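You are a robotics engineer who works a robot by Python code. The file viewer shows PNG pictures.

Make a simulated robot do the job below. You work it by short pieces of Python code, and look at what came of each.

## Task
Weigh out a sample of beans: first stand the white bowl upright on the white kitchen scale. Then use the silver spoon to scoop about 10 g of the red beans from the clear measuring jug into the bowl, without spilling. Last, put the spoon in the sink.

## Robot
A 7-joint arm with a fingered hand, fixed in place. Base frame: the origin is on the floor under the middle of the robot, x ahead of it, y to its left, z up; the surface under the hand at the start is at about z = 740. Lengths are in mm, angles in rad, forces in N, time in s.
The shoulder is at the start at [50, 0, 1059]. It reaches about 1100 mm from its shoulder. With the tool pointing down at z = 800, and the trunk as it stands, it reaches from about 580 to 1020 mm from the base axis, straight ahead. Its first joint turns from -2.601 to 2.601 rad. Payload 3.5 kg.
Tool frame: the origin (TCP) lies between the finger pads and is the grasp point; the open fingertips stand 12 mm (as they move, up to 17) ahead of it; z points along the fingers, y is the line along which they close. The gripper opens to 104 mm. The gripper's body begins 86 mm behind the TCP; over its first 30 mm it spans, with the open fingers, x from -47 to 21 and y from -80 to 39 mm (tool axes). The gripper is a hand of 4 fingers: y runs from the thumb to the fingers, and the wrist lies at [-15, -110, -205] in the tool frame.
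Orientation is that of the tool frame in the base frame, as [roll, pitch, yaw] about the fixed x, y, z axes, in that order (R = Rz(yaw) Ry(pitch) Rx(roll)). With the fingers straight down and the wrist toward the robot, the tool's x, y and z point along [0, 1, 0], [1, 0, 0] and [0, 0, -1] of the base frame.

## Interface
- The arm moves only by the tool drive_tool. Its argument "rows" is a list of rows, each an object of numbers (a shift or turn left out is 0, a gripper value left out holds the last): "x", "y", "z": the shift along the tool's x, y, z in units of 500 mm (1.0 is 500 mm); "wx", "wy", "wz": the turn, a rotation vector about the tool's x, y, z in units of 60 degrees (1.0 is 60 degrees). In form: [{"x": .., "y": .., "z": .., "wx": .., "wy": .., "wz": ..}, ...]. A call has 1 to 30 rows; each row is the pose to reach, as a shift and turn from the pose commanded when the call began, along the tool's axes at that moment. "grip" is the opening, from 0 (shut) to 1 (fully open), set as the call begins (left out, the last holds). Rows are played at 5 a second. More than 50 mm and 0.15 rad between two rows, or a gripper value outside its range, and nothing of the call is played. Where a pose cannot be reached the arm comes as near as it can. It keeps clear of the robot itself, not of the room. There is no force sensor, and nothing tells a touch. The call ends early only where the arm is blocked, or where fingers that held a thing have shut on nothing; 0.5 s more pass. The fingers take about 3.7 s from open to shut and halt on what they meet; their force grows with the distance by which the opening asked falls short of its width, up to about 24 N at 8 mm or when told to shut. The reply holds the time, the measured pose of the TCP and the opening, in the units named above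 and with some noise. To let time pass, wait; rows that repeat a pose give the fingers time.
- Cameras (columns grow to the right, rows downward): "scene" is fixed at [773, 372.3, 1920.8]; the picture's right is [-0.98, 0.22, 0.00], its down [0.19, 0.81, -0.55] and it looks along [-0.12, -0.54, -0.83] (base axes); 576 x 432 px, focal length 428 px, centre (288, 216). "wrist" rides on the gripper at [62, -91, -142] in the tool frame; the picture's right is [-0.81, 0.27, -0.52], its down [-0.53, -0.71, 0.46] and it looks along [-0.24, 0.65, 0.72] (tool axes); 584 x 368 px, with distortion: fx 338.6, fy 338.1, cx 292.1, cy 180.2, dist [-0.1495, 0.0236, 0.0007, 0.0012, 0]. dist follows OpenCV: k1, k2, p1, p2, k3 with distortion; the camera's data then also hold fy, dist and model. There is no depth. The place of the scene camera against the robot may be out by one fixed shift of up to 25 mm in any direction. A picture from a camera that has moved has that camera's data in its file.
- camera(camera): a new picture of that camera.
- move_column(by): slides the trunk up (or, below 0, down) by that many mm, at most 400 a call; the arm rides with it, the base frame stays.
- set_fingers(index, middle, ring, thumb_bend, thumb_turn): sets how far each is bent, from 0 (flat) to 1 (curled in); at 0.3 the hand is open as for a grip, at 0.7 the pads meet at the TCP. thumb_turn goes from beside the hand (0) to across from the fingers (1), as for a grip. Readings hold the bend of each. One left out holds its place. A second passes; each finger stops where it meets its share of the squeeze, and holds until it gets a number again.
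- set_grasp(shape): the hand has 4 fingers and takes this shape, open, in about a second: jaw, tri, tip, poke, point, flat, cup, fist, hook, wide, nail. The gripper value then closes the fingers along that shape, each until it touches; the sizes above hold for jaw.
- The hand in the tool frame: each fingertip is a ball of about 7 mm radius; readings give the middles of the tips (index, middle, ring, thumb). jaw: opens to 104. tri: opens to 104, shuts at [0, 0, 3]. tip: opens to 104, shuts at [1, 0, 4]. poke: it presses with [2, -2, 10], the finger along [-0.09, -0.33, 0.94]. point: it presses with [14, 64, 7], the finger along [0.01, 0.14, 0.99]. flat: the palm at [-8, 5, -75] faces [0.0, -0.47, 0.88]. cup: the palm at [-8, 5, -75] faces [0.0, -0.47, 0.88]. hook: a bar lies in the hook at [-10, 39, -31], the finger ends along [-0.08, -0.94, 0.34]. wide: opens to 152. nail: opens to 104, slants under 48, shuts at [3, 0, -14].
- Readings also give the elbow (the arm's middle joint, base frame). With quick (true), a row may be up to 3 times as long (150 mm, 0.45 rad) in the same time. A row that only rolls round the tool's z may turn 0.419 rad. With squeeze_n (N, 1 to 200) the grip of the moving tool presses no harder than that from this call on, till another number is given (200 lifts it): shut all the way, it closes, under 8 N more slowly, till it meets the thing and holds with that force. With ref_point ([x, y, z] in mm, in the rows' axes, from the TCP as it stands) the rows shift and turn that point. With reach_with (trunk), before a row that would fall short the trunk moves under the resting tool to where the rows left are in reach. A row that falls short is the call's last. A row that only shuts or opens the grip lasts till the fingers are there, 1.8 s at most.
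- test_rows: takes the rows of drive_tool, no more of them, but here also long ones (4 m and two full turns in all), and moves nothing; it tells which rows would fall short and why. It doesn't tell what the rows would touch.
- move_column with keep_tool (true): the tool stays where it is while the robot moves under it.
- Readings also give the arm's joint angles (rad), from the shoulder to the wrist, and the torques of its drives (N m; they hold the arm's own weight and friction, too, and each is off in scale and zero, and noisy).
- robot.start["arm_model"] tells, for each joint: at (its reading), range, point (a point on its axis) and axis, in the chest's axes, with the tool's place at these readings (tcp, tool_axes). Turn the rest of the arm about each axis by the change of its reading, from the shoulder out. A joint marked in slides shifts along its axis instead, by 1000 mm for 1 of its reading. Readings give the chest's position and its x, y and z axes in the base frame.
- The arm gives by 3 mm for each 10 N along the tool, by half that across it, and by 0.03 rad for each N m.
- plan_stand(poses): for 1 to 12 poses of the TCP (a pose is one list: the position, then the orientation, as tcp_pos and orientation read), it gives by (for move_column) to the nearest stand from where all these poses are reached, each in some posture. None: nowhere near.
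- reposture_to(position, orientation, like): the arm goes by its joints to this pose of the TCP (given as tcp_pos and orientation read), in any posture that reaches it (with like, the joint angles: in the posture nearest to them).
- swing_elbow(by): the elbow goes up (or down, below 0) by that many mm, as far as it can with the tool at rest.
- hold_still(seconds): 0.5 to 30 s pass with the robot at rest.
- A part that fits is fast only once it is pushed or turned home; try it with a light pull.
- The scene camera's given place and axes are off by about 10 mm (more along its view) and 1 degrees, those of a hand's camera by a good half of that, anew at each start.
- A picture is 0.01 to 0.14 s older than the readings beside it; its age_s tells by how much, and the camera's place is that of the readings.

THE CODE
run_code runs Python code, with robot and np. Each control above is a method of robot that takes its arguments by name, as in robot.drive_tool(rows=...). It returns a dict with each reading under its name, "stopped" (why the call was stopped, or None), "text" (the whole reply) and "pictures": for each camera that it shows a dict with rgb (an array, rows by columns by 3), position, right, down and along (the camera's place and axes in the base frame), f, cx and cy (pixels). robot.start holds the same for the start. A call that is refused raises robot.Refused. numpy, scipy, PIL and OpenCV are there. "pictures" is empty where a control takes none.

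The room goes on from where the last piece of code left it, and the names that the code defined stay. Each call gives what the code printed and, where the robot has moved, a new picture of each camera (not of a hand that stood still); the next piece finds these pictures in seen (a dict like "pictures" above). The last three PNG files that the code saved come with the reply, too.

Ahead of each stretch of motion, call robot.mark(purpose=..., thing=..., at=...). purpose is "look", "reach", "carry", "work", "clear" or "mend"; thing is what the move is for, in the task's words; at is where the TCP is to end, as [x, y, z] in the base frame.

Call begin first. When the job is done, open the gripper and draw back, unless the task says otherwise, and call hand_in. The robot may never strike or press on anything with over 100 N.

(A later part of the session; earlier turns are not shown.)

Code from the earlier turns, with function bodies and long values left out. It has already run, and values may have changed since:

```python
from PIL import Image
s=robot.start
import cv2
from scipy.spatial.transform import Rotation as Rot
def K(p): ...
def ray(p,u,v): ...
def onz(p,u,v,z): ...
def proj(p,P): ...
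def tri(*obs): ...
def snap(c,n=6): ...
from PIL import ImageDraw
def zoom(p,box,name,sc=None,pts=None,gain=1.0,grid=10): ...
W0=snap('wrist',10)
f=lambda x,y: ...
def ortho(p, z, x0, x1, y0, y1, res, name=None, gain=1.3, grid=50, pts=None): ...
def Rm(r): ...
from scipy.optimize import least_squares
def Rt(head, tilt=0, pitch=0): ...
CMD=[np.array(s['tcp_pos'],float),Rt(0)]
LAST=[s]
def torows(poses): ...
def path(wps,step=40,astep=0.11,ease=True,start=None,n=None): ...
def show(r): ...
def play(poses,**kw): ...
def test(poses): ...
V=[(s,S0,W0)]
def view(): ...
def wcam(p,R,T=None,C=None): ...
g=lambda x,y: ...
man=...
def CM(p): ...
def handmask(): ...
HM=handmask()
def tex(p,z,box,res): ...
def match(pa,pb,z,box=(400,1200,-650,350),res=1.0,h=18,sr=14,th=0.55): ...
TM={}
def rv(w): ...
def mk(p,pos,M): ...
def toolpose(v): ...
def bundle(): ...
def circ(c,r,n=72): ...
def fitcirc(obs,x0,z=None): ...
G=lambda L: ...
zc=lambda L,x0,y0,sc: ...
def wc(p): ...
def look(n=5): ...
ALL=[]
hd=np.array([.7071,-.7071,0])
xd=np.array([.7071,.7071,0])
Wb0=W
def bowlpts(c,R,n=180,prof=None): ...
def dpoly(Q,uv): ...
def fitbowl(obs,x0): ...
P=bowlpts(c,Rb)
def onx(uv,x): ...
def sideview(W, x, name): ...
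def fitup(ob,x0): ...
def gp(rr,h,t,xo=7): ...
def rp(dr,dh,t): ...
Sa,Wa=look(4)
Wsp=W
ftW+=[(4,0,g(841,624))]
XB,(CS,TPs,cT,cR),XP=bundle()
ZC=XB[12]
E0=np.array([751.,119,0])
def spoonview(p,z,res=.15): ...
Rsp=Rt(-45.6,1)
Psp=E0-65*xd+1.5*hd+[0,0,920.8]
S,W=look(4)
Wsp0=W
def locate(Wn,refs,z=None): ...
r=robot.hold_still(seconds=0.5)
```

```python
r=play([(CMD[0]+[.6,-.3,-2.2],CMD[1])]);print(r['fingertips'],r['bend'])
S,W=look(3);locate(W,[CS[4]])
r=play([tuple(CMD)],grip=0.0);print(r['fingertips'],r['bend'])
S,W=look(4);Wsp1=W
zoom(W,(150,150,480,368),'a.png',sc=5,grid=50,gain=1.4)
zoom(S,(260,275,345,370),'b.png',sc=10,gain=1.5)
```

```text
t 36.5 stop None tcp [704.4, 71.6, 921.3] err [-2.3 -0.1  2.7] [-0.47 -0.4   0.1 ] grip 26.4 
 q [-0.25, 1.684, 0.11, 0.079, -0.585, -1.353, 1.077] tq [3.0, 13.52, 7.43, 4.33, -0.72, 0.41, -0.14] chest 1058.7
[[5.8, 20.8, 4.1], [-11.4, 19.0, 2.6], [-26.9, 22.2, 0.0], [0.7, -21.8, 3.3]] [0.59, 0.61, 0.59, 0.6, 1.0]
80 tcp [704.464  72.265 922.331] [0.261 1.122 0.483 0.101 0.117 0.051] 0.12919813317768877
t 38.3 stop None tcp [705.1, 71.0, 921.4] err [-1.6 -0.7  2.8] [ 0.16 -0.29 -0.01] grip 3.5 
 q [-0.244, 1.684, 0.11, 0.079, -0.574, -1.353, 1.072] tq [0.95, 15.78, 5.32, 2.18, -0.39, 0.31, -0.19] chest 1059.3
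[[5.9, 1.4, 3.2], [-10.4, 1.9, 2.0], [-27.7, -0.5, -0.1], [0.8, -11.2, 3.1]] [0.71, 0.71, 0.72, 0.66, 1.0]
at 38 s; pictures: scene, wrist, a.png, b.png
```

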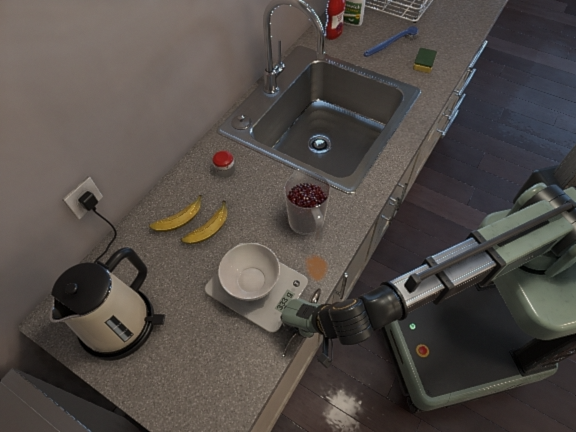

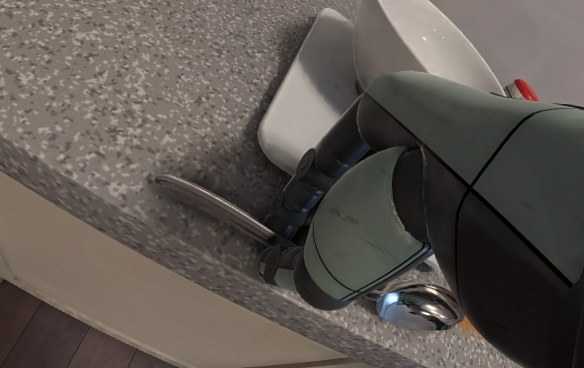

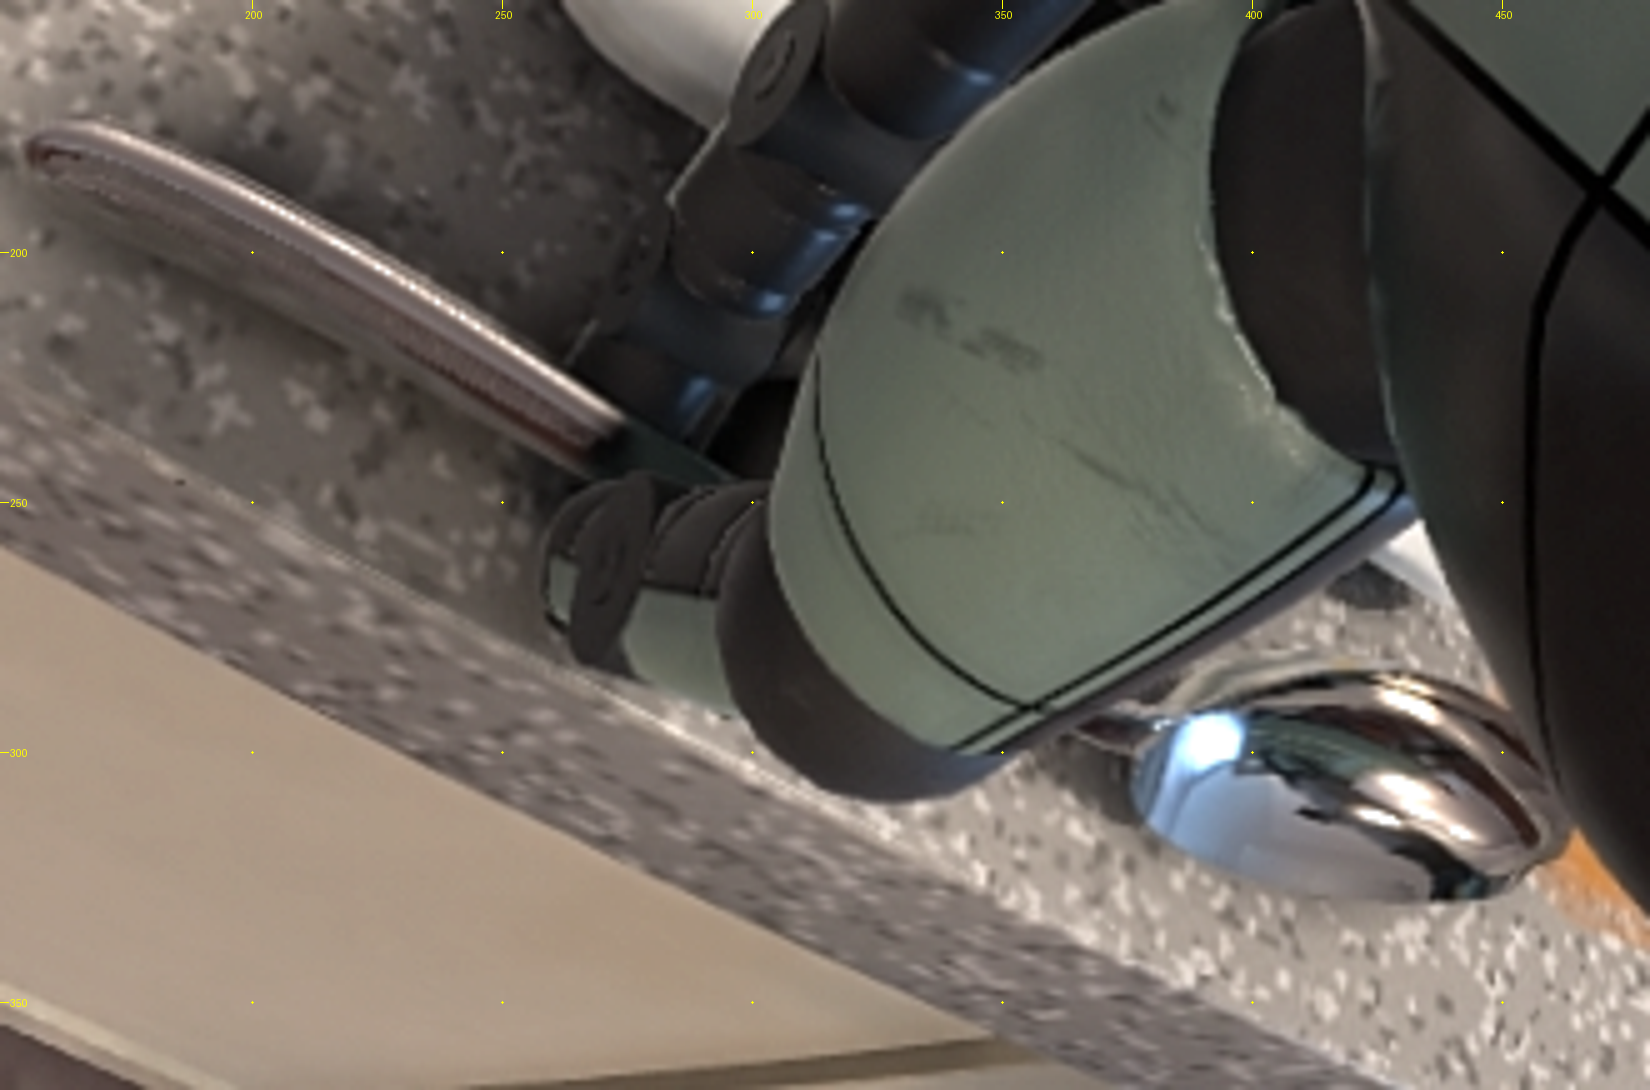

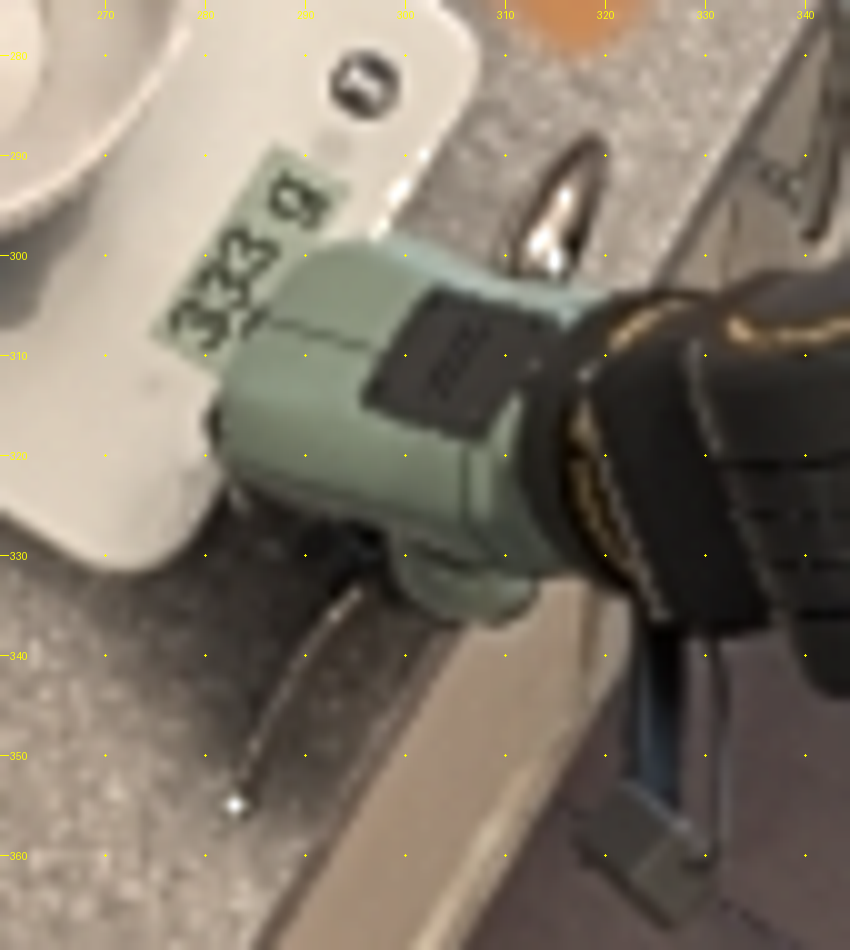

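```python
rimJ=fitcirc([(CS[1],G([(300,380),(220,395),(160,440),(131,520),(150,600),(210,668),(310,702),(390,688),(380,395),(440,435)])),
 (CS[0],zc([(440,148),(280,178),(140,270),(90,400),(130,545),(280,668),(540,718),(640,183),(780,265)],0,0,8)),
 (CS['s'],zc([(203,400),(240,530),(350,640),(520,685),(700,645),(810,520),(838,400)],270,160,14))],[610,-240,1050,55]);print('jug rim',rimJ)
JC=rimJ[0][:2]
box=(JC[0]-70,JC[0]+70,JC[1]-80,JC[1]+110)
def ncc(a,b,m):
    a=a[m]-a[m].mean();b=b[m]-b[m].mean();return (a*b).sum()/np.sqrt((a*a).sum()*(b*b).sum())
for z in range(996,1040,2):
    I=[ortho(CS[k],z,*box,.5).astype('f4') for k in(0,1,2)]
    red=[cv2.erode((cv2.GaussianBlur(a[...,0]-1.6*a[...,1],(0,0),3)>5).astype('u1'),np.ones((9,9),'u1'))>0 for a in I]
    hp=[cv2.GaussianBlur(a[...,0]-a[...,1],(0,0),1.5)-cv2.GaussianBlur(a[...,0]-a[...,1],(0,0),10) for a in I]
    print(z,round(ncc(hp[0],hp[1],red[0]&red[1]),2),round(ncc(hp[2],hp[1],red[2]&red[1]),2),end=' | ')
ortho(CS[1],1015,*box,.16,'a.png',grid=10,gain=1.8,pts=circ([*JC,0],55));
```

```text
jug rim (array([ 603.082, -235.576, 1054.485,   58.969]), np.float64(1.1153899277779273))
996 0.1 0.02 | 998 0.05 -0.03 | 1000 -0.04 -0.06 | 1002 -0.14 -0.14 | 1004 -0.19 -0.24 | 1006 -0.15 -0.27 | 1008 0.01 -0.17 | 1010 0.25 0.03 | 1012 0.49 0.25 | 1014 0.66 0.44 | 1016 0.69 0.53 | 1018 0.56 0.41 | 1020 0.33 0.14 | 1022 0.08 -0.09 | 1024 -0.11 -0.19 | 1026 -0.19 -0.12 | 1028 -0.16 0.02 | 1030 -0.07 0.1 | 1032 0.02 0.18 | 1034 0.05 0.22 | 1036 0.04 0.13 | 1038 0.01 -0.07 |
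at 38 s; pictures: a.png
```

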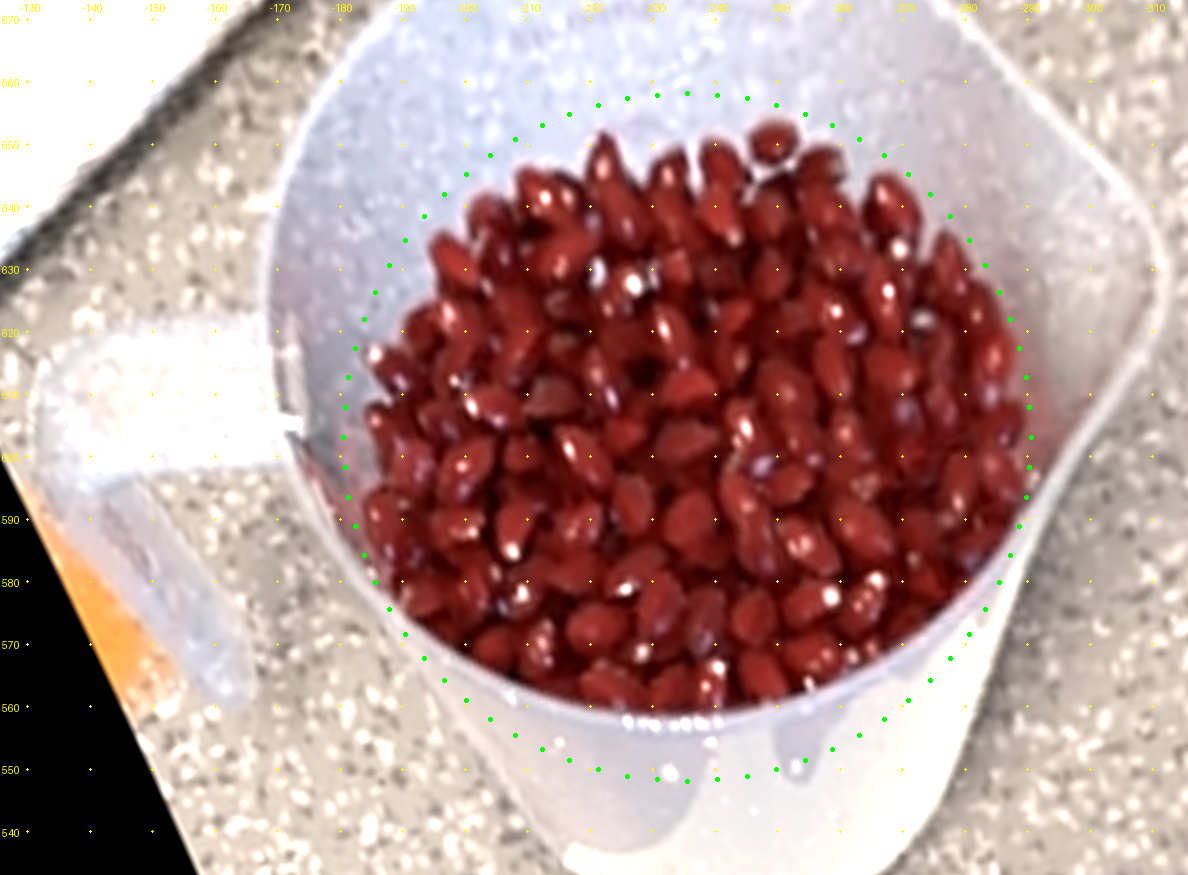

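```python
def ony(uv,y):
    o,d=ray(mk(W0,cT,cR),*uv);return o+d*(y-o[1])/d[1]
# spoon frame: X=-s (toward handle end), Y=down (convex side), Z=across ; heights h as it lay on the counter
SS=np.array([0,5,15,30,45,60,80,100,115,125.]);HH=np.array([1.3,1.3,1.4,2.0,3.0,4.6,7.3,10.6,12.8,13.5]);WW=np.array([1.5,5,5.6,5.6,5.1,4.7,4.0,3.3,3.0,3.3])
BS=np.array([125,127,131,137,145,154,163,172,180,185,188.]);BW=np.array([3.3,6.5,11,15.5,18.7,19.7,18.7,15.8,11,6.5,0])
BH=np.interp(BS,[125,140,188],[14.5,12.5,13.6])
def spoon_outline(n=60):
    s1=np.linspace(0,125,n);s2=125+63*(1-np.cos(np.linspace(0,np.pi,n//2)))/2
    a=np.vstack([np.stack([-s1,-np.interp(s1,SS,HH),np.interp(s1,SS,WW)],1),np.stack([-s2,-np.interp(s2,BS,BH),np.interp(s2,BS,BW)],1)])
    return np.vstack([a,(a*[1,1,-1])[::-1]])
SO=spoon_outline()
Rlie=np.stack([Rt(-45.6)[:,0],[0,0,-1],np.cross(Rt(-45.6)[:,0],[0,0,-1])],1);Plie=E0+1.9*hd+[0,0,ZC]
zoom(Wsp0,(150,150,480,368),'a.png',sc=5,grid=50,gain=1.4,pts=proj(Wsp0,SO[::2]@Rlie.T+Plie))
def fitspoon(obs,t,R,x0,prior=None):
    def res(x):
        P=(SO@rv(x[3:]).T+x[:3])@R.T+t;o=[]
        for p,L in obs:
            Q=proj(p,P);o+=[dpoly(Q,np.array(uv))/(1 if 'dist' in p else .6) for uv in L]
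        if prior: o+=list(prior(x))
        return np.array(o)
    so=least_squares(res,x0,loss='soft_l1');return so.x,np.sqrt((so.fun**2).mean())
def cl(x,s_): return np.array([-s_,-np.interp(s_,np.r_[SS,188],np.r_[HH,13.6]),0])@rv(x[3:]).T+x[:3]
ob=[(Wsp1,zc([(25,152),(100,132),(200,178),(350,265),(500,360),(600,422),(120,240),(300,325),(450,405),(560,468),(1135,790),(1200,865),(1320,900),(1450,905),(1540,868),(1568,825),(1480,710),(1380,662),(1280,648),(1190,680)],150,150,5)),
 (S,zc([(233,810),(285,690),(355,590),(598,132)],260,275,10))]
xs,e=fitspoon(ob,Wsp1['t'],Wsp1['R'],[65,0,5,0,0,0],lambda x:[(cl(x,65)[1]+4.5)/1]);print(xs,e)
for s_ in(0,59,65,76,92,125,188):print(s_,cl(xs,s_))
P=(SO[::2]@rv(xs[3:]).T+xs[:3])@Wsp1['R'].T+Wsp1['t']
zoom(Wsp1,(150,150,480,368),'b.png',sc=5,grid=50,gain=1.4,pts=proj(Wsp1,P))
zoom(S,(260,275,345,370),'c.png',sc=10,gain=1.5,pts=proj(S,P))
```

```text
code15:7: RuntimeWarning: invalid value encountered in divide
  A=Q;B=np.roll(Q,-1,0);d=B-A;t=np.clip(((uv-A)*d).sum(1)/(d*d).sum(1),0,1);return np.linalg.norm(A+t[:,None]*d-uv,axis=1).min()
Traceback (most recent call last):
  File "code30", line 26, in <module>
    xs,e=fitspoon(ob,Wsp1['t'],Wsp1['R'],[65,0,5,0,0,0],lambda x:[(cl(x,65)[1]+4.5)/1]);print(xs,e)
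         ~~~~~~~~^^^^^^^^^^^^^^^^^^^^^^^^^^^^^^^^^^^^^^^^^^^^^^^^^^^^^^^^^^^^^^^^^^^^^^
  File "code30", line 22, in fitspoon
    so=least_squares(res,x0,loss='soft_l1');return so.x,np.sqrt((so.fun**2).mean())
ValueError: Residuals are not finite in the initial point.
at 38 s; pictures: a.png
```

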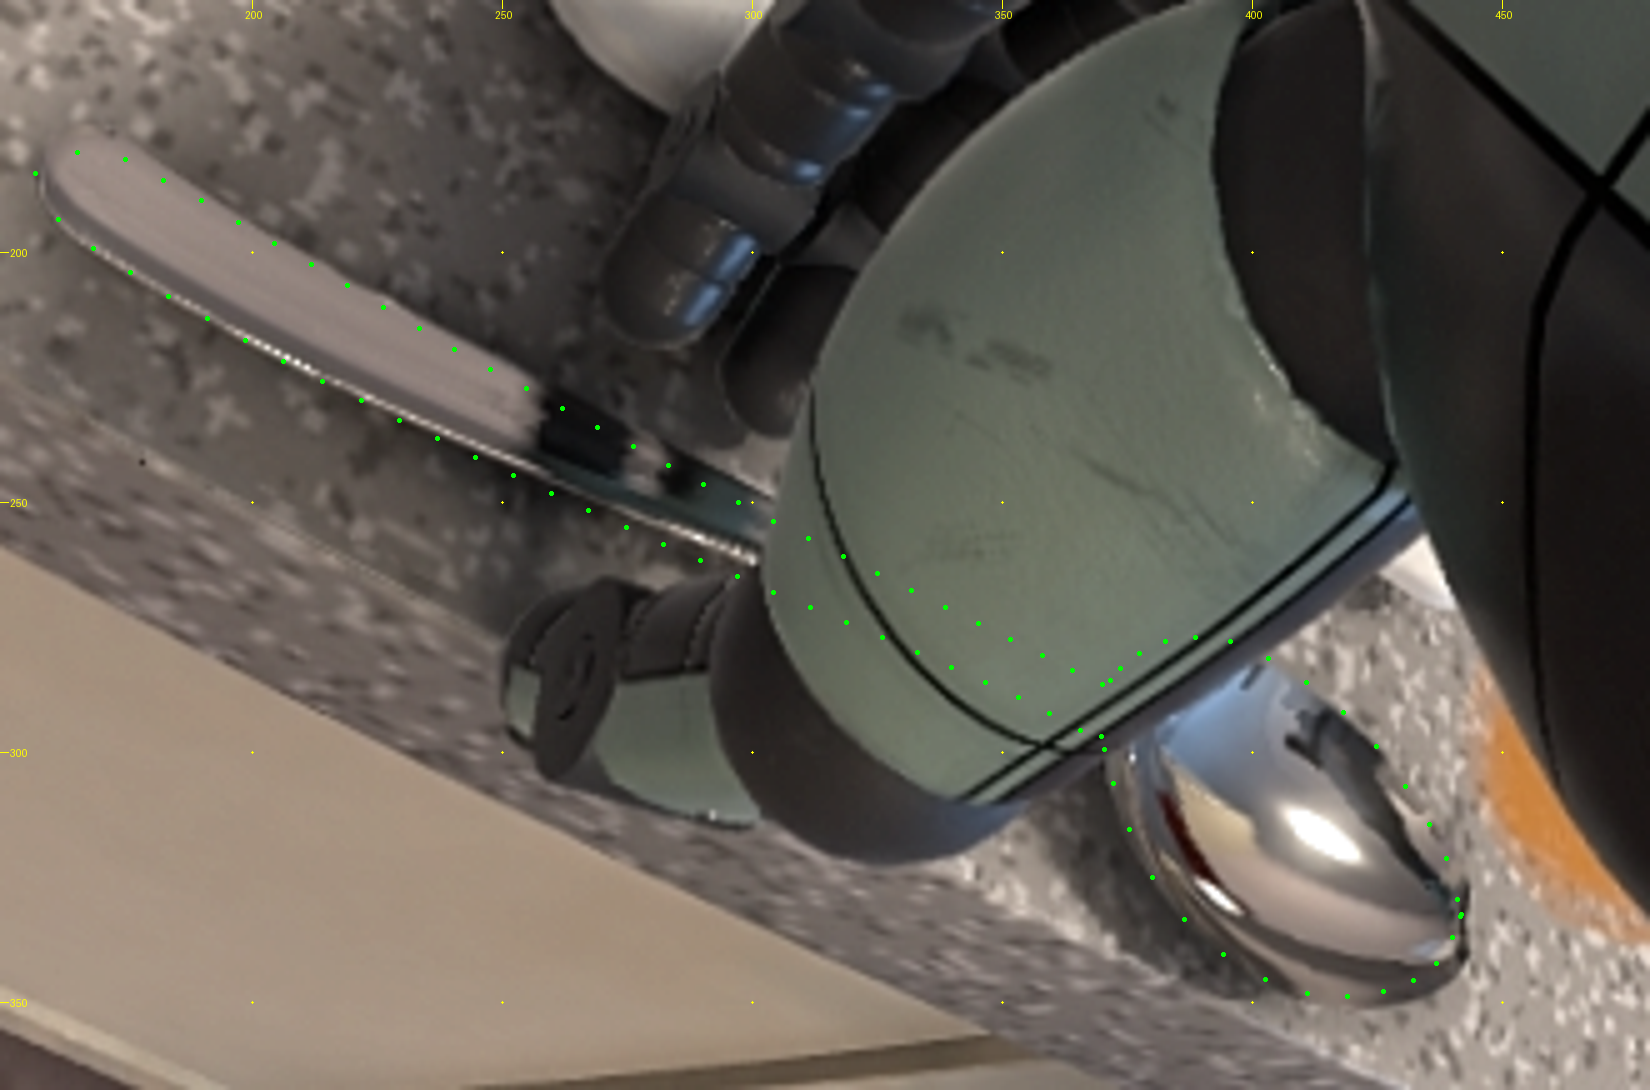

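```python
def dpoly(Q,uv):
    A=Q;B=np.roll(Q,-1,0);d=B-A;t=np.clip(((uv-A)*d).sum(1)/((d*d).sum(1)+1e-9),0,1);return np.linalg.norm(A+t[:,None]*d-uv,axis=1).min()
HH=np.array([2.2,1.9,1.4,2.0,3.5,5.6,8.7,11.6,13.3,13.8]);SO=spoon_outline()
xs,e=fitspoon(ob,Wsp1['t'],Wsp1['R'],[65,0,5,0,0,0],lambda x:[(cl(x,65)[1]+4.5)/1]);print(xs,e)
for s_ in(0,59,65,76,92,125,188):print(s_,cl(xs,s_))
P=(SO[::2]@rv(xs[3:]).T+xs[:3])@Wsp1['R'].T+Wsp1['t'];print(P[:,2].min())
zoom(Wsp1,(150,150,480,368),'b.png',sc=5,grid=50,gain=1.4,pts=proj(Wsp1,P))
zoom(S,(260,275,345,370),'c.png',sc=10,gain=1.5,pts=proj(S,P))
```

```text
[69.049 -1.598  7.828 20.212 -6.366 -4.117] 1.8463452381719516
0 [68.938 -3.657  7.061]
59 [10.282 -1.425  0.264]
65 [ 4.288 -1.744 -0.631]
76 [-6.704 -2.355 -2.281]
92 [-22.685  -3.132  -4.638]
125 [-55.57   -3.322  -8.976]
188 [-118.015    2.506  -14.952]
909.3696058890611
at 38 s; pictures: b.png, c.png
```

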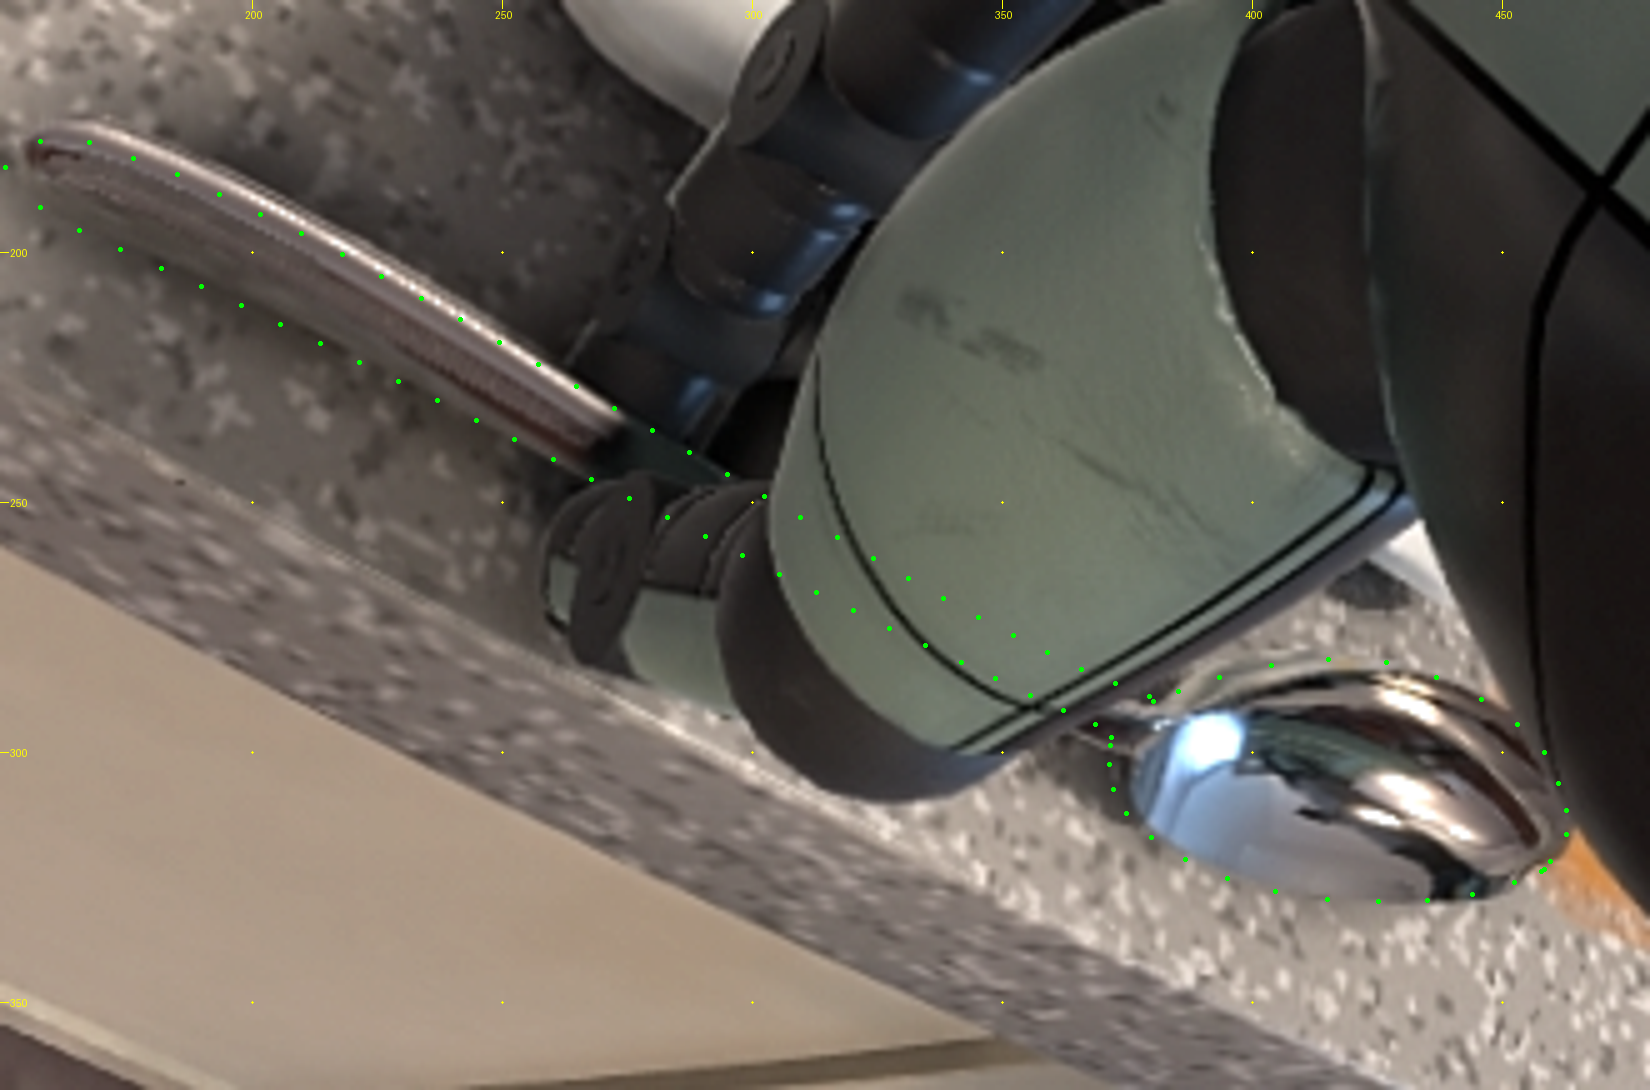

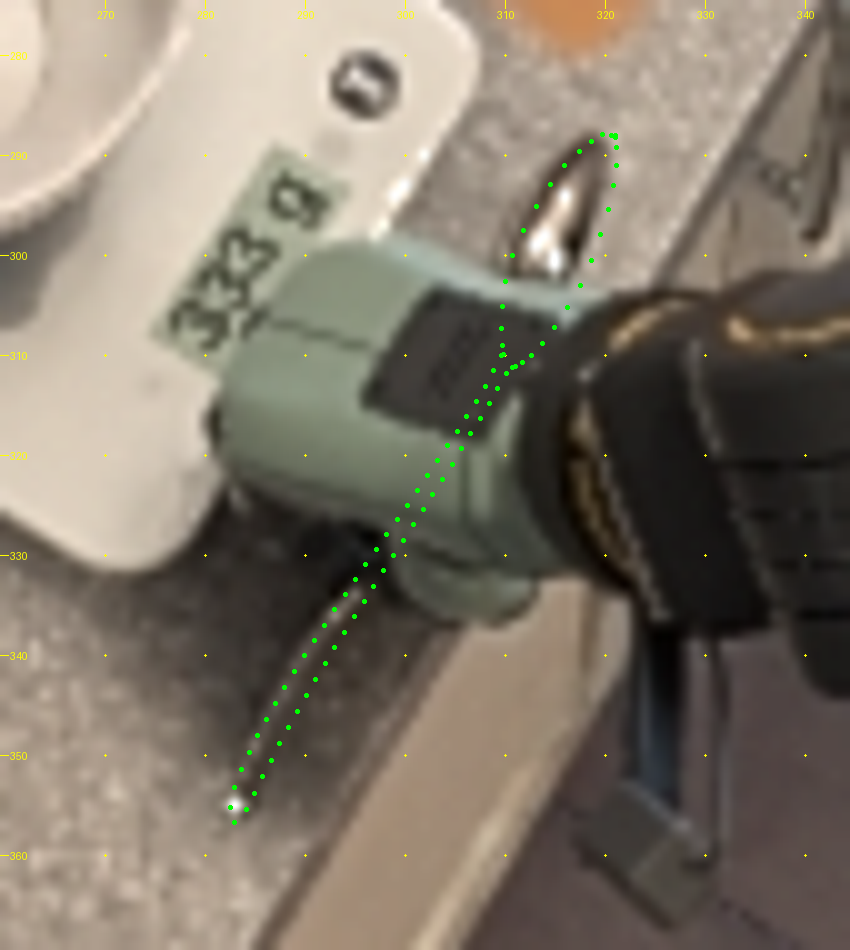

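```python
AM=s['arm_model'];AT=np.array(AM['at']);AP=np.array(AM['point']);AX=np.array(AM['axis']);AX/=np.linalg.norm(AX,axis=1)[:,None];RG=np.array(AM['range'])
def fk(q,cz=1059):
    p=np.array(AM['tcp'],float);R=np.array(AM['tool_axes']).T
    for i in range(6,-1,-1):
        d=q[i]-AT[i]
        if AM['slides'][i]: p=p+AX[i]*d*1000
        else:
            Q=Rot.from_rotvec(AX[i]*d).as_matrix();p=AP[i]+Q@(p-AP[i]);R=Q@R
    return p+[0,0,cz],R
print(fk(r['joint angles'])[0],r['tcp_pos'])
def ik(p,R,q0,cz=1059):
    f=lambda x:np.array([x[0],x[1],x[2]/2,x[2]/2,*x[3:]])
    def res(x):
        a,B=fk(f(x),cz);return np.r_[(a-p)/300,Rot.from_matrix(B.T@R).as_rotvec()]
    so=least_squares(res,q0,method='lm');return so.x
def q6(q): return np.array([q[0],q[1],q[2]+q[3],*q[4:]])
def Rs(psi,th,ro=0):
    h=np.radians(psi);X=-np.array([np.cos(h),np.sin(h),0]);Y=np.array([0,0,-1.])
    return np.stack([X,Y,np.cross(X,Y)],1)@rv([0,0,-th])@rv([ro,0,0])
TIP=np.array([-188,-13.6,0])
def sp(tip,psi,th,ro=0,x=None,ref=TIP):
    x=xs if x is None else x
    Q=Rs(psi,th,ro);R=Q@rv(x[3:]).T;o=np.array(tip,float)-Q@ref
    return o-R@x[:3],R
print(Rs(0,30))
def trace(ps,cz=1059,every=1):
    q=q6(LAST[0]['joint angles']);o=[]
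    for p,R in ps: q=ik(p,R,q,cz);o.append(q)
    o=np.array(o);print(np.c_[[p for p,R in ps],o][::-1][::every][::-1].round(2));print('maxstep',np.abs(np.diff(o,axis=0)).max(0).round(2))
for psi in(40,60,97,130,150):
    print(psi)
    q=q6(r['joint angles'])
    cur=[CMD[0]+[0,0,200],CMD[1]]
    for th,tip in[(0,[*JC,1150]),(88,[*JC,1080]),(88,[*JC,982]),(60,[*JC,995]),(30,[*(JC+45*np.array([np.cos(np.radians(psi)),np.sin(np.radians(psi))])),1005]),(0,[*JC,1080])]:
        w=sp(tip,psi,th)
        for p,R in path([w],start=cur,astep=.3,step=100): q=ik(p,R,q)
        cur=w;print('  ',th,w[0].round(),q.round(2))
```

```text
[708.035  70.745 921.881] [705.1, 71.0, 921.4]
[[-0.866 -0.5    0.   ]
 [ 0.     0.    -1.   ]
 [ 0.5   -0.866  0.   ]]
40
   0 [ 513. -312. 1141.] [ 0.44  2.12  0.1  -0.25 -1.6  -2.65]
   88 [ 593. -244. 1198.] [ 0.03  1.78  0.19 -1.62 -1.84 -3.2 ]
   88 [ 593. -244. 1100.] [ 0.03  1.61  0.18 -1.57 -1.85 -3.03]
   60 [ 552. -279. 1093.] [ 0.11  1.76  0.14 -1.18 -1.77 -2.83]
   30 [ 556. -276. 1057.] [ 0.18  1.84  0.12 -0.75 -1.63 -2.6 ]
   0 [ 513. -312. 1071.] [ 0.44  1.99  0.06 -0.25 -1.47 -2.61]
60
   0 [ 544. -339. 1141.] [ 0.57  2.09  0.11  0.   -1.52  3.23]
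   88 [ 597. -247. 1198.] [ 0.04  1.81  0.12 -1.54 -1.49  3.05]
   88 [ 597. -247. 1100.] [ 0.04  1.62  0.1  -1.56 -1.49  3.25]
   60 [ 570. -294. 1093.] [ 0.16  1.78  0.09 -1.11 -1.42  3.27]
   30 [ 572. -290. 1057.] [ 0.26  1.86  0.08 -0.61 -1.38  3.35]
   0 [ 544. -339. 1071.] [ 0.57  1.97  0.08  0.   -1.4   3.23]
97
   0 [ 618. -353. 1141.] [ 0.7   2.02  0.2   0.39 -1.59  2.55]
   88 [ 605. -248. 1198.] [ 0.24  1.87  0.01 -1.19 -0.7   2.81]
   88 [ 605. -248. 1100.] [ 0.24  1.63 -0.01 -1.48 -0.64  3.19]
   60 [ 612. -302. 1093.] [ 0.38  1.8   0.03 -0.58 -0.77  2.63]
   30 [ 611. -297. 1057.] [ 0.48  1.87  0.07 -0.06 -1.1   2.52]
   0 [ 618. -353. 1071.] [ 0.7   1.9   0.17  0.39 -1.48  2.51]
130
   0 [ 680. -326. 1141.] [ 0.68  1.95  0.29  0.57 -1.77  2.06]
   88 [ 612. -245. 1198.] [ 0.56  1.87  0.01  0.72 -0.4   1.04]
   88 [ 612. -245. 1100.] [ 0.56  1.63 -0.01  1.34 -0.27  0.39]
   60 [ 647. -287. 1093.] [ 0.61  1.79  0.07  0.51 -0.72  1.45]
   30 [ 643. -283. 1057.] [ 0.63  1.84  0.12  0.46 -1.21  1.77]
   0 [ 680. -326. 1071.] [ 0.68  1.86  0.27  0.56 -1.69  2.01]
150
   0 [ 706. -294. 1141.] [ 0.64  1.93  0.34  0.61 -1.91  1.8 ]
   88 [ 615. -242. 1198.] [ 0.71  1.84  0.06  1.29 -0.79  0.53]
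   88 [ 615. -242. 1100.] [ 0.71  1.62  0.04  1.51 -0.75  0.23]
   60 [ 661. -269. 1093.] [ 0.68  1.77  0.12  0.9  -0.98  1.01]
   30 [ 657. -266. 1057.] [ 0.67  1.81  0.17  0.65 -1.39  1.43]
   0 [ 706. -294. 1071.] [ 0.64  1.83  0.32  0.59 -1.83  1.75]
at 38 s; pictures: none, as the robot has not moved
```

```python
robot.mark(purpose='carry',thing='silver spoon',at=[615,-242,1200])
p1=CMD[0].copy();R1=CMD[1].copy()
r=play([(p1+[0,0,4],R1),(p1+[0,0,12],R1),(p1+[0,0,26],R1),(p1+[0,-1,44],R1),(p1+[0,-3,60],R1),(p1+[0,-5,70],R1)]);print(r['fingertips'],r['bend'])
S,W=look(4)
P=(SO[::2]@rv(xs[3:]).T+xs[:3])@W['R'].T+W['t']
zoom(W,(130,130,480,368),'b.png',sc=5,grid=50,gain=1.4,pts=proj(W,P))
zoom(S,(260,260,345,365),'c.png',sc=10,gain=1.5,pts=proj(S,P))
```

```text
t 40.1 stop None tcp [706.9, 65.6, 989.7] err [ 0.2 -1.1  1.1] [ 0.11 -0.29 -0.01] grip 0.0 
 q [-0.236, 1.798, 0.115, 0.084, -0.56, -1.443, 1.002] tq [0.35, 17.48, 9.81, 5.55, -0.49, 0.36, -0.2] chest 1059.3
[[6.4, 0.4, 2.9], [-11.2, 2.6, 2.9], [-26.9, 2.0, -1.6], [-2.1, -2.8, 0.1]] [0.71, 0.71, 0.72, 0.69, 1.0]
at 40 s; pictures: scene, wrist, b.png, c.png
```

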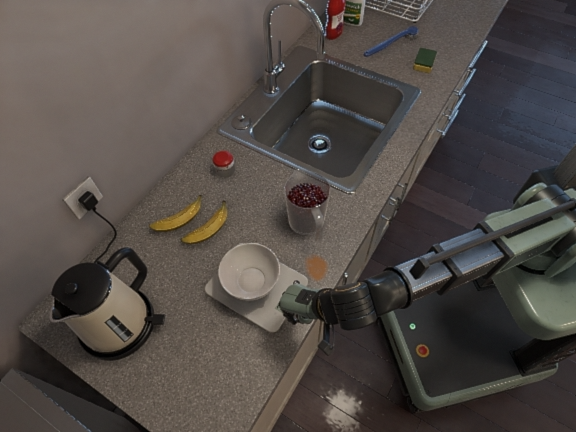

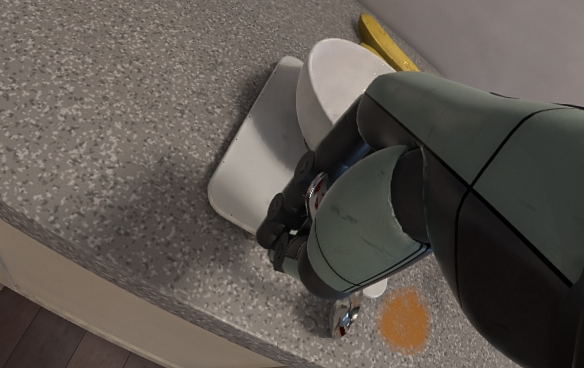

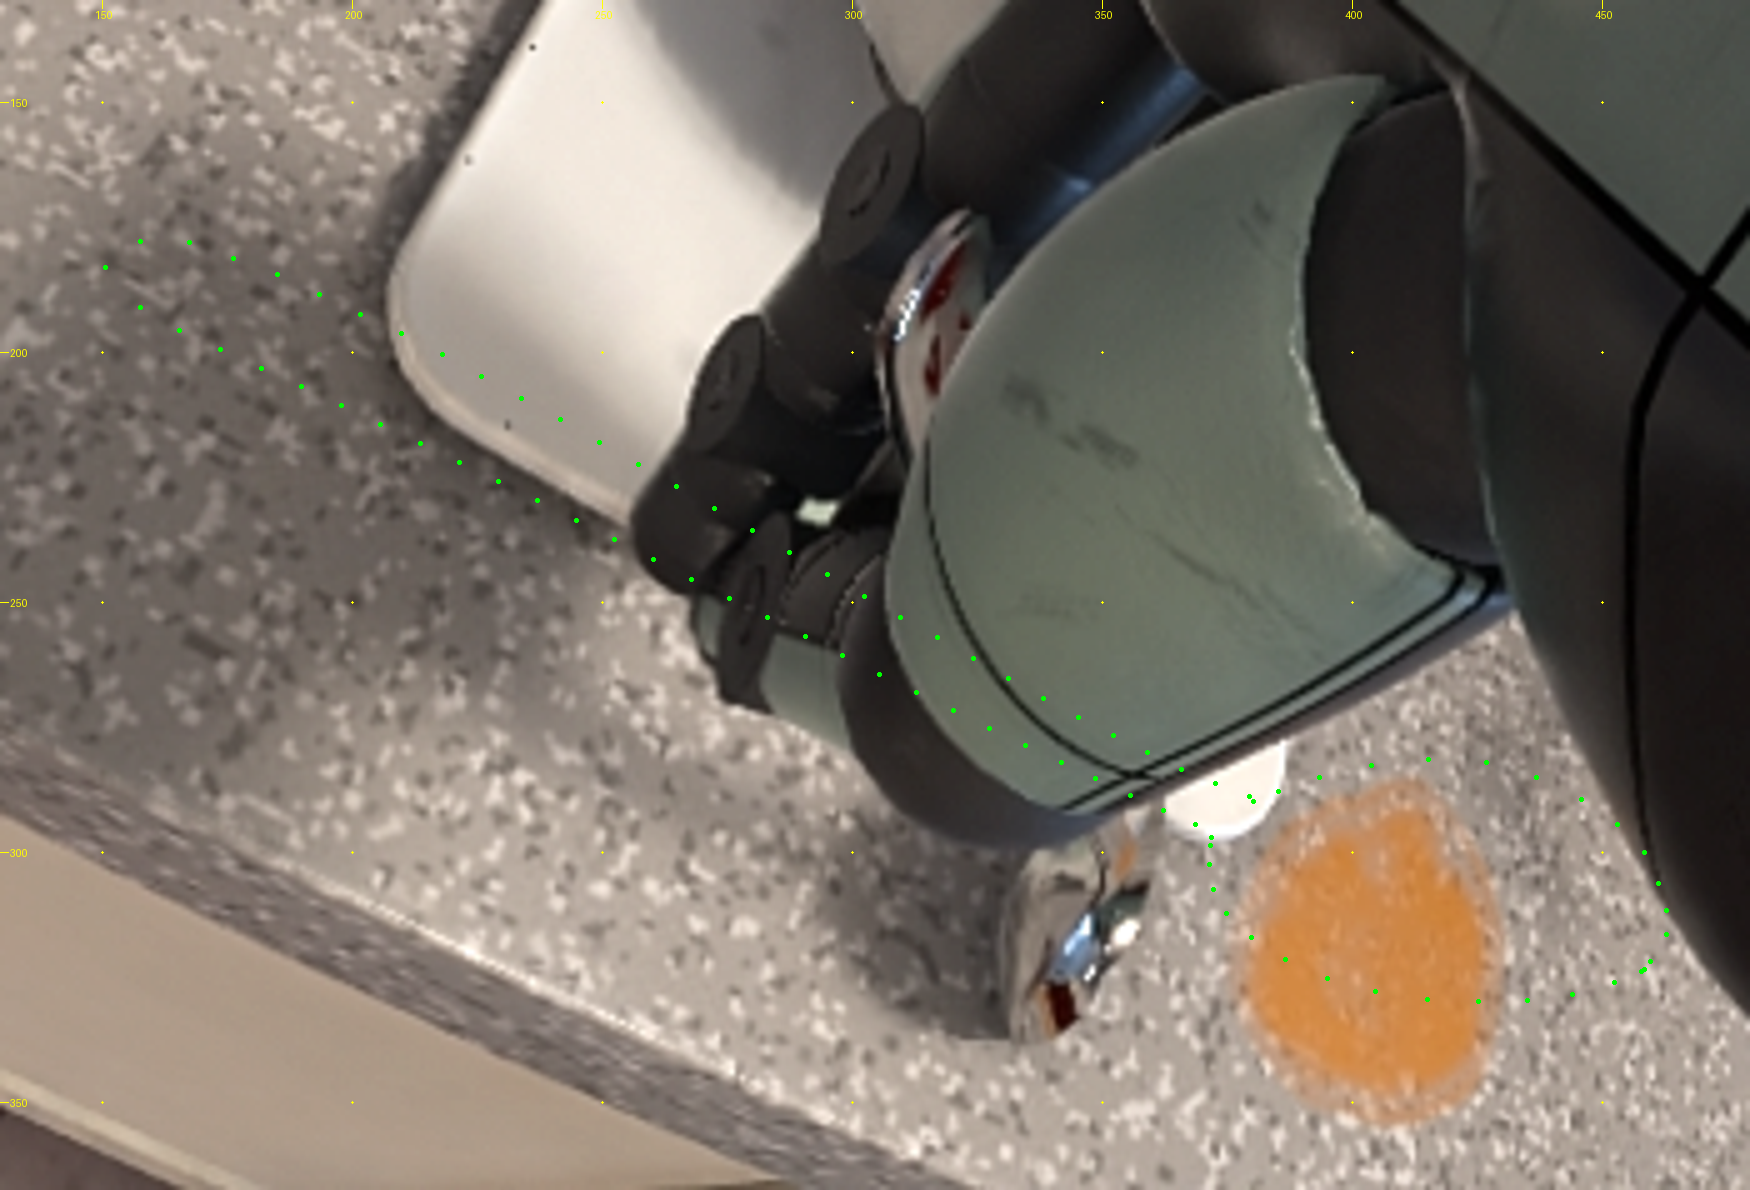

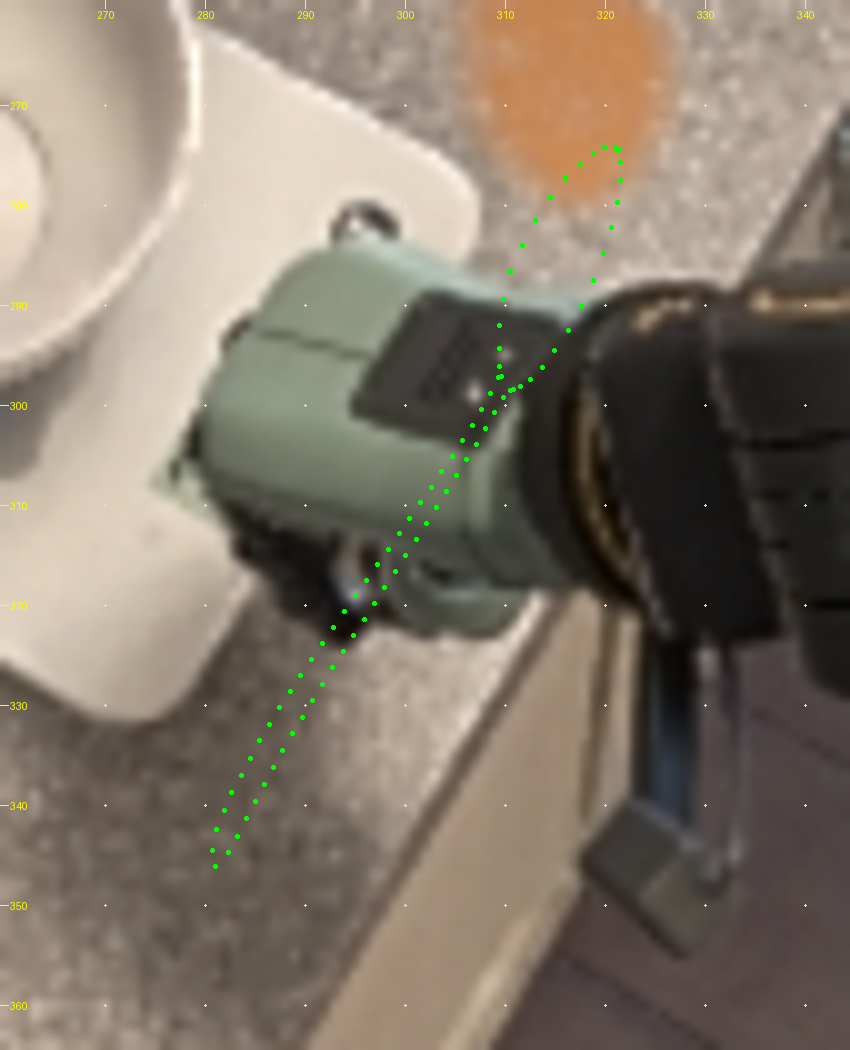

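```python
tipw=onz(W,*zc([(1032,1042)],130,130,5)[0],ZC+1);print('tip',tipw,'s,w',-(tipw-E0)@xd,(tipw-E0)@hd,'tool',W['R'].T@(tipw-W['t']))
o,d=ray(W,*zc([(972,212)],130,130,5)[0])
for t in range(120,200,6):
    p=o+t*d;print(t,round(np.linalg.norm(p-tipw)),W['R'].T@(p-W['t']),proj(S,p)[0])
zoom(W,(280,270,400,360),'a.png',sc=11,gain=1.3)
zoom(W,(250,160,350,270),'b.png',sc=11,gain=2.2)
Wlean=W;Slean=S
```

```text
tip [634.593  -3.339 912.031] s,w 168.81672564660494 4.194427292271451 tool [-98.311  -1.512  78.014]
120 179 [ 17.2    -2.46  -58.815] [292.69  316.274]
126 175 [ 15.315   1.647 -54.867] [291.54  315.185]
132 171 [ 13.43    5.753 -50.92 ] [290.404 314.109]
138 167 [ 11.545   9.86  -46.972] [289.28  313.046]
144 163 [  9.66   13.966 -43.024] [288.17  311.995]
150 159 [  7.775  18.073 -39.077] [287.072 310.956]
156 156 [  5.89   22.179 -35.129] [285.987 309.928]
162 152 [  4.005  26.285 -31.182] [284.914 308.913]
168 149 [  2.119  30.392 -27.234] [283.853 307.909]
174 146 [  0.234  34.498 -23.287] [282.805 306.916]
180 143 [ -1.651  38.605 -19.339] [281.768 305.934]
186 140 [ -3.536  42.711 -15.391] [280.742 304.964]
192 138 [ -5.421  46.818 -11.444] [279.728 304.004]
198 135 [-7.306 50.924 -7.496] [278.725 303.054]
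at 40 s; pictures: a.png, b.png
```

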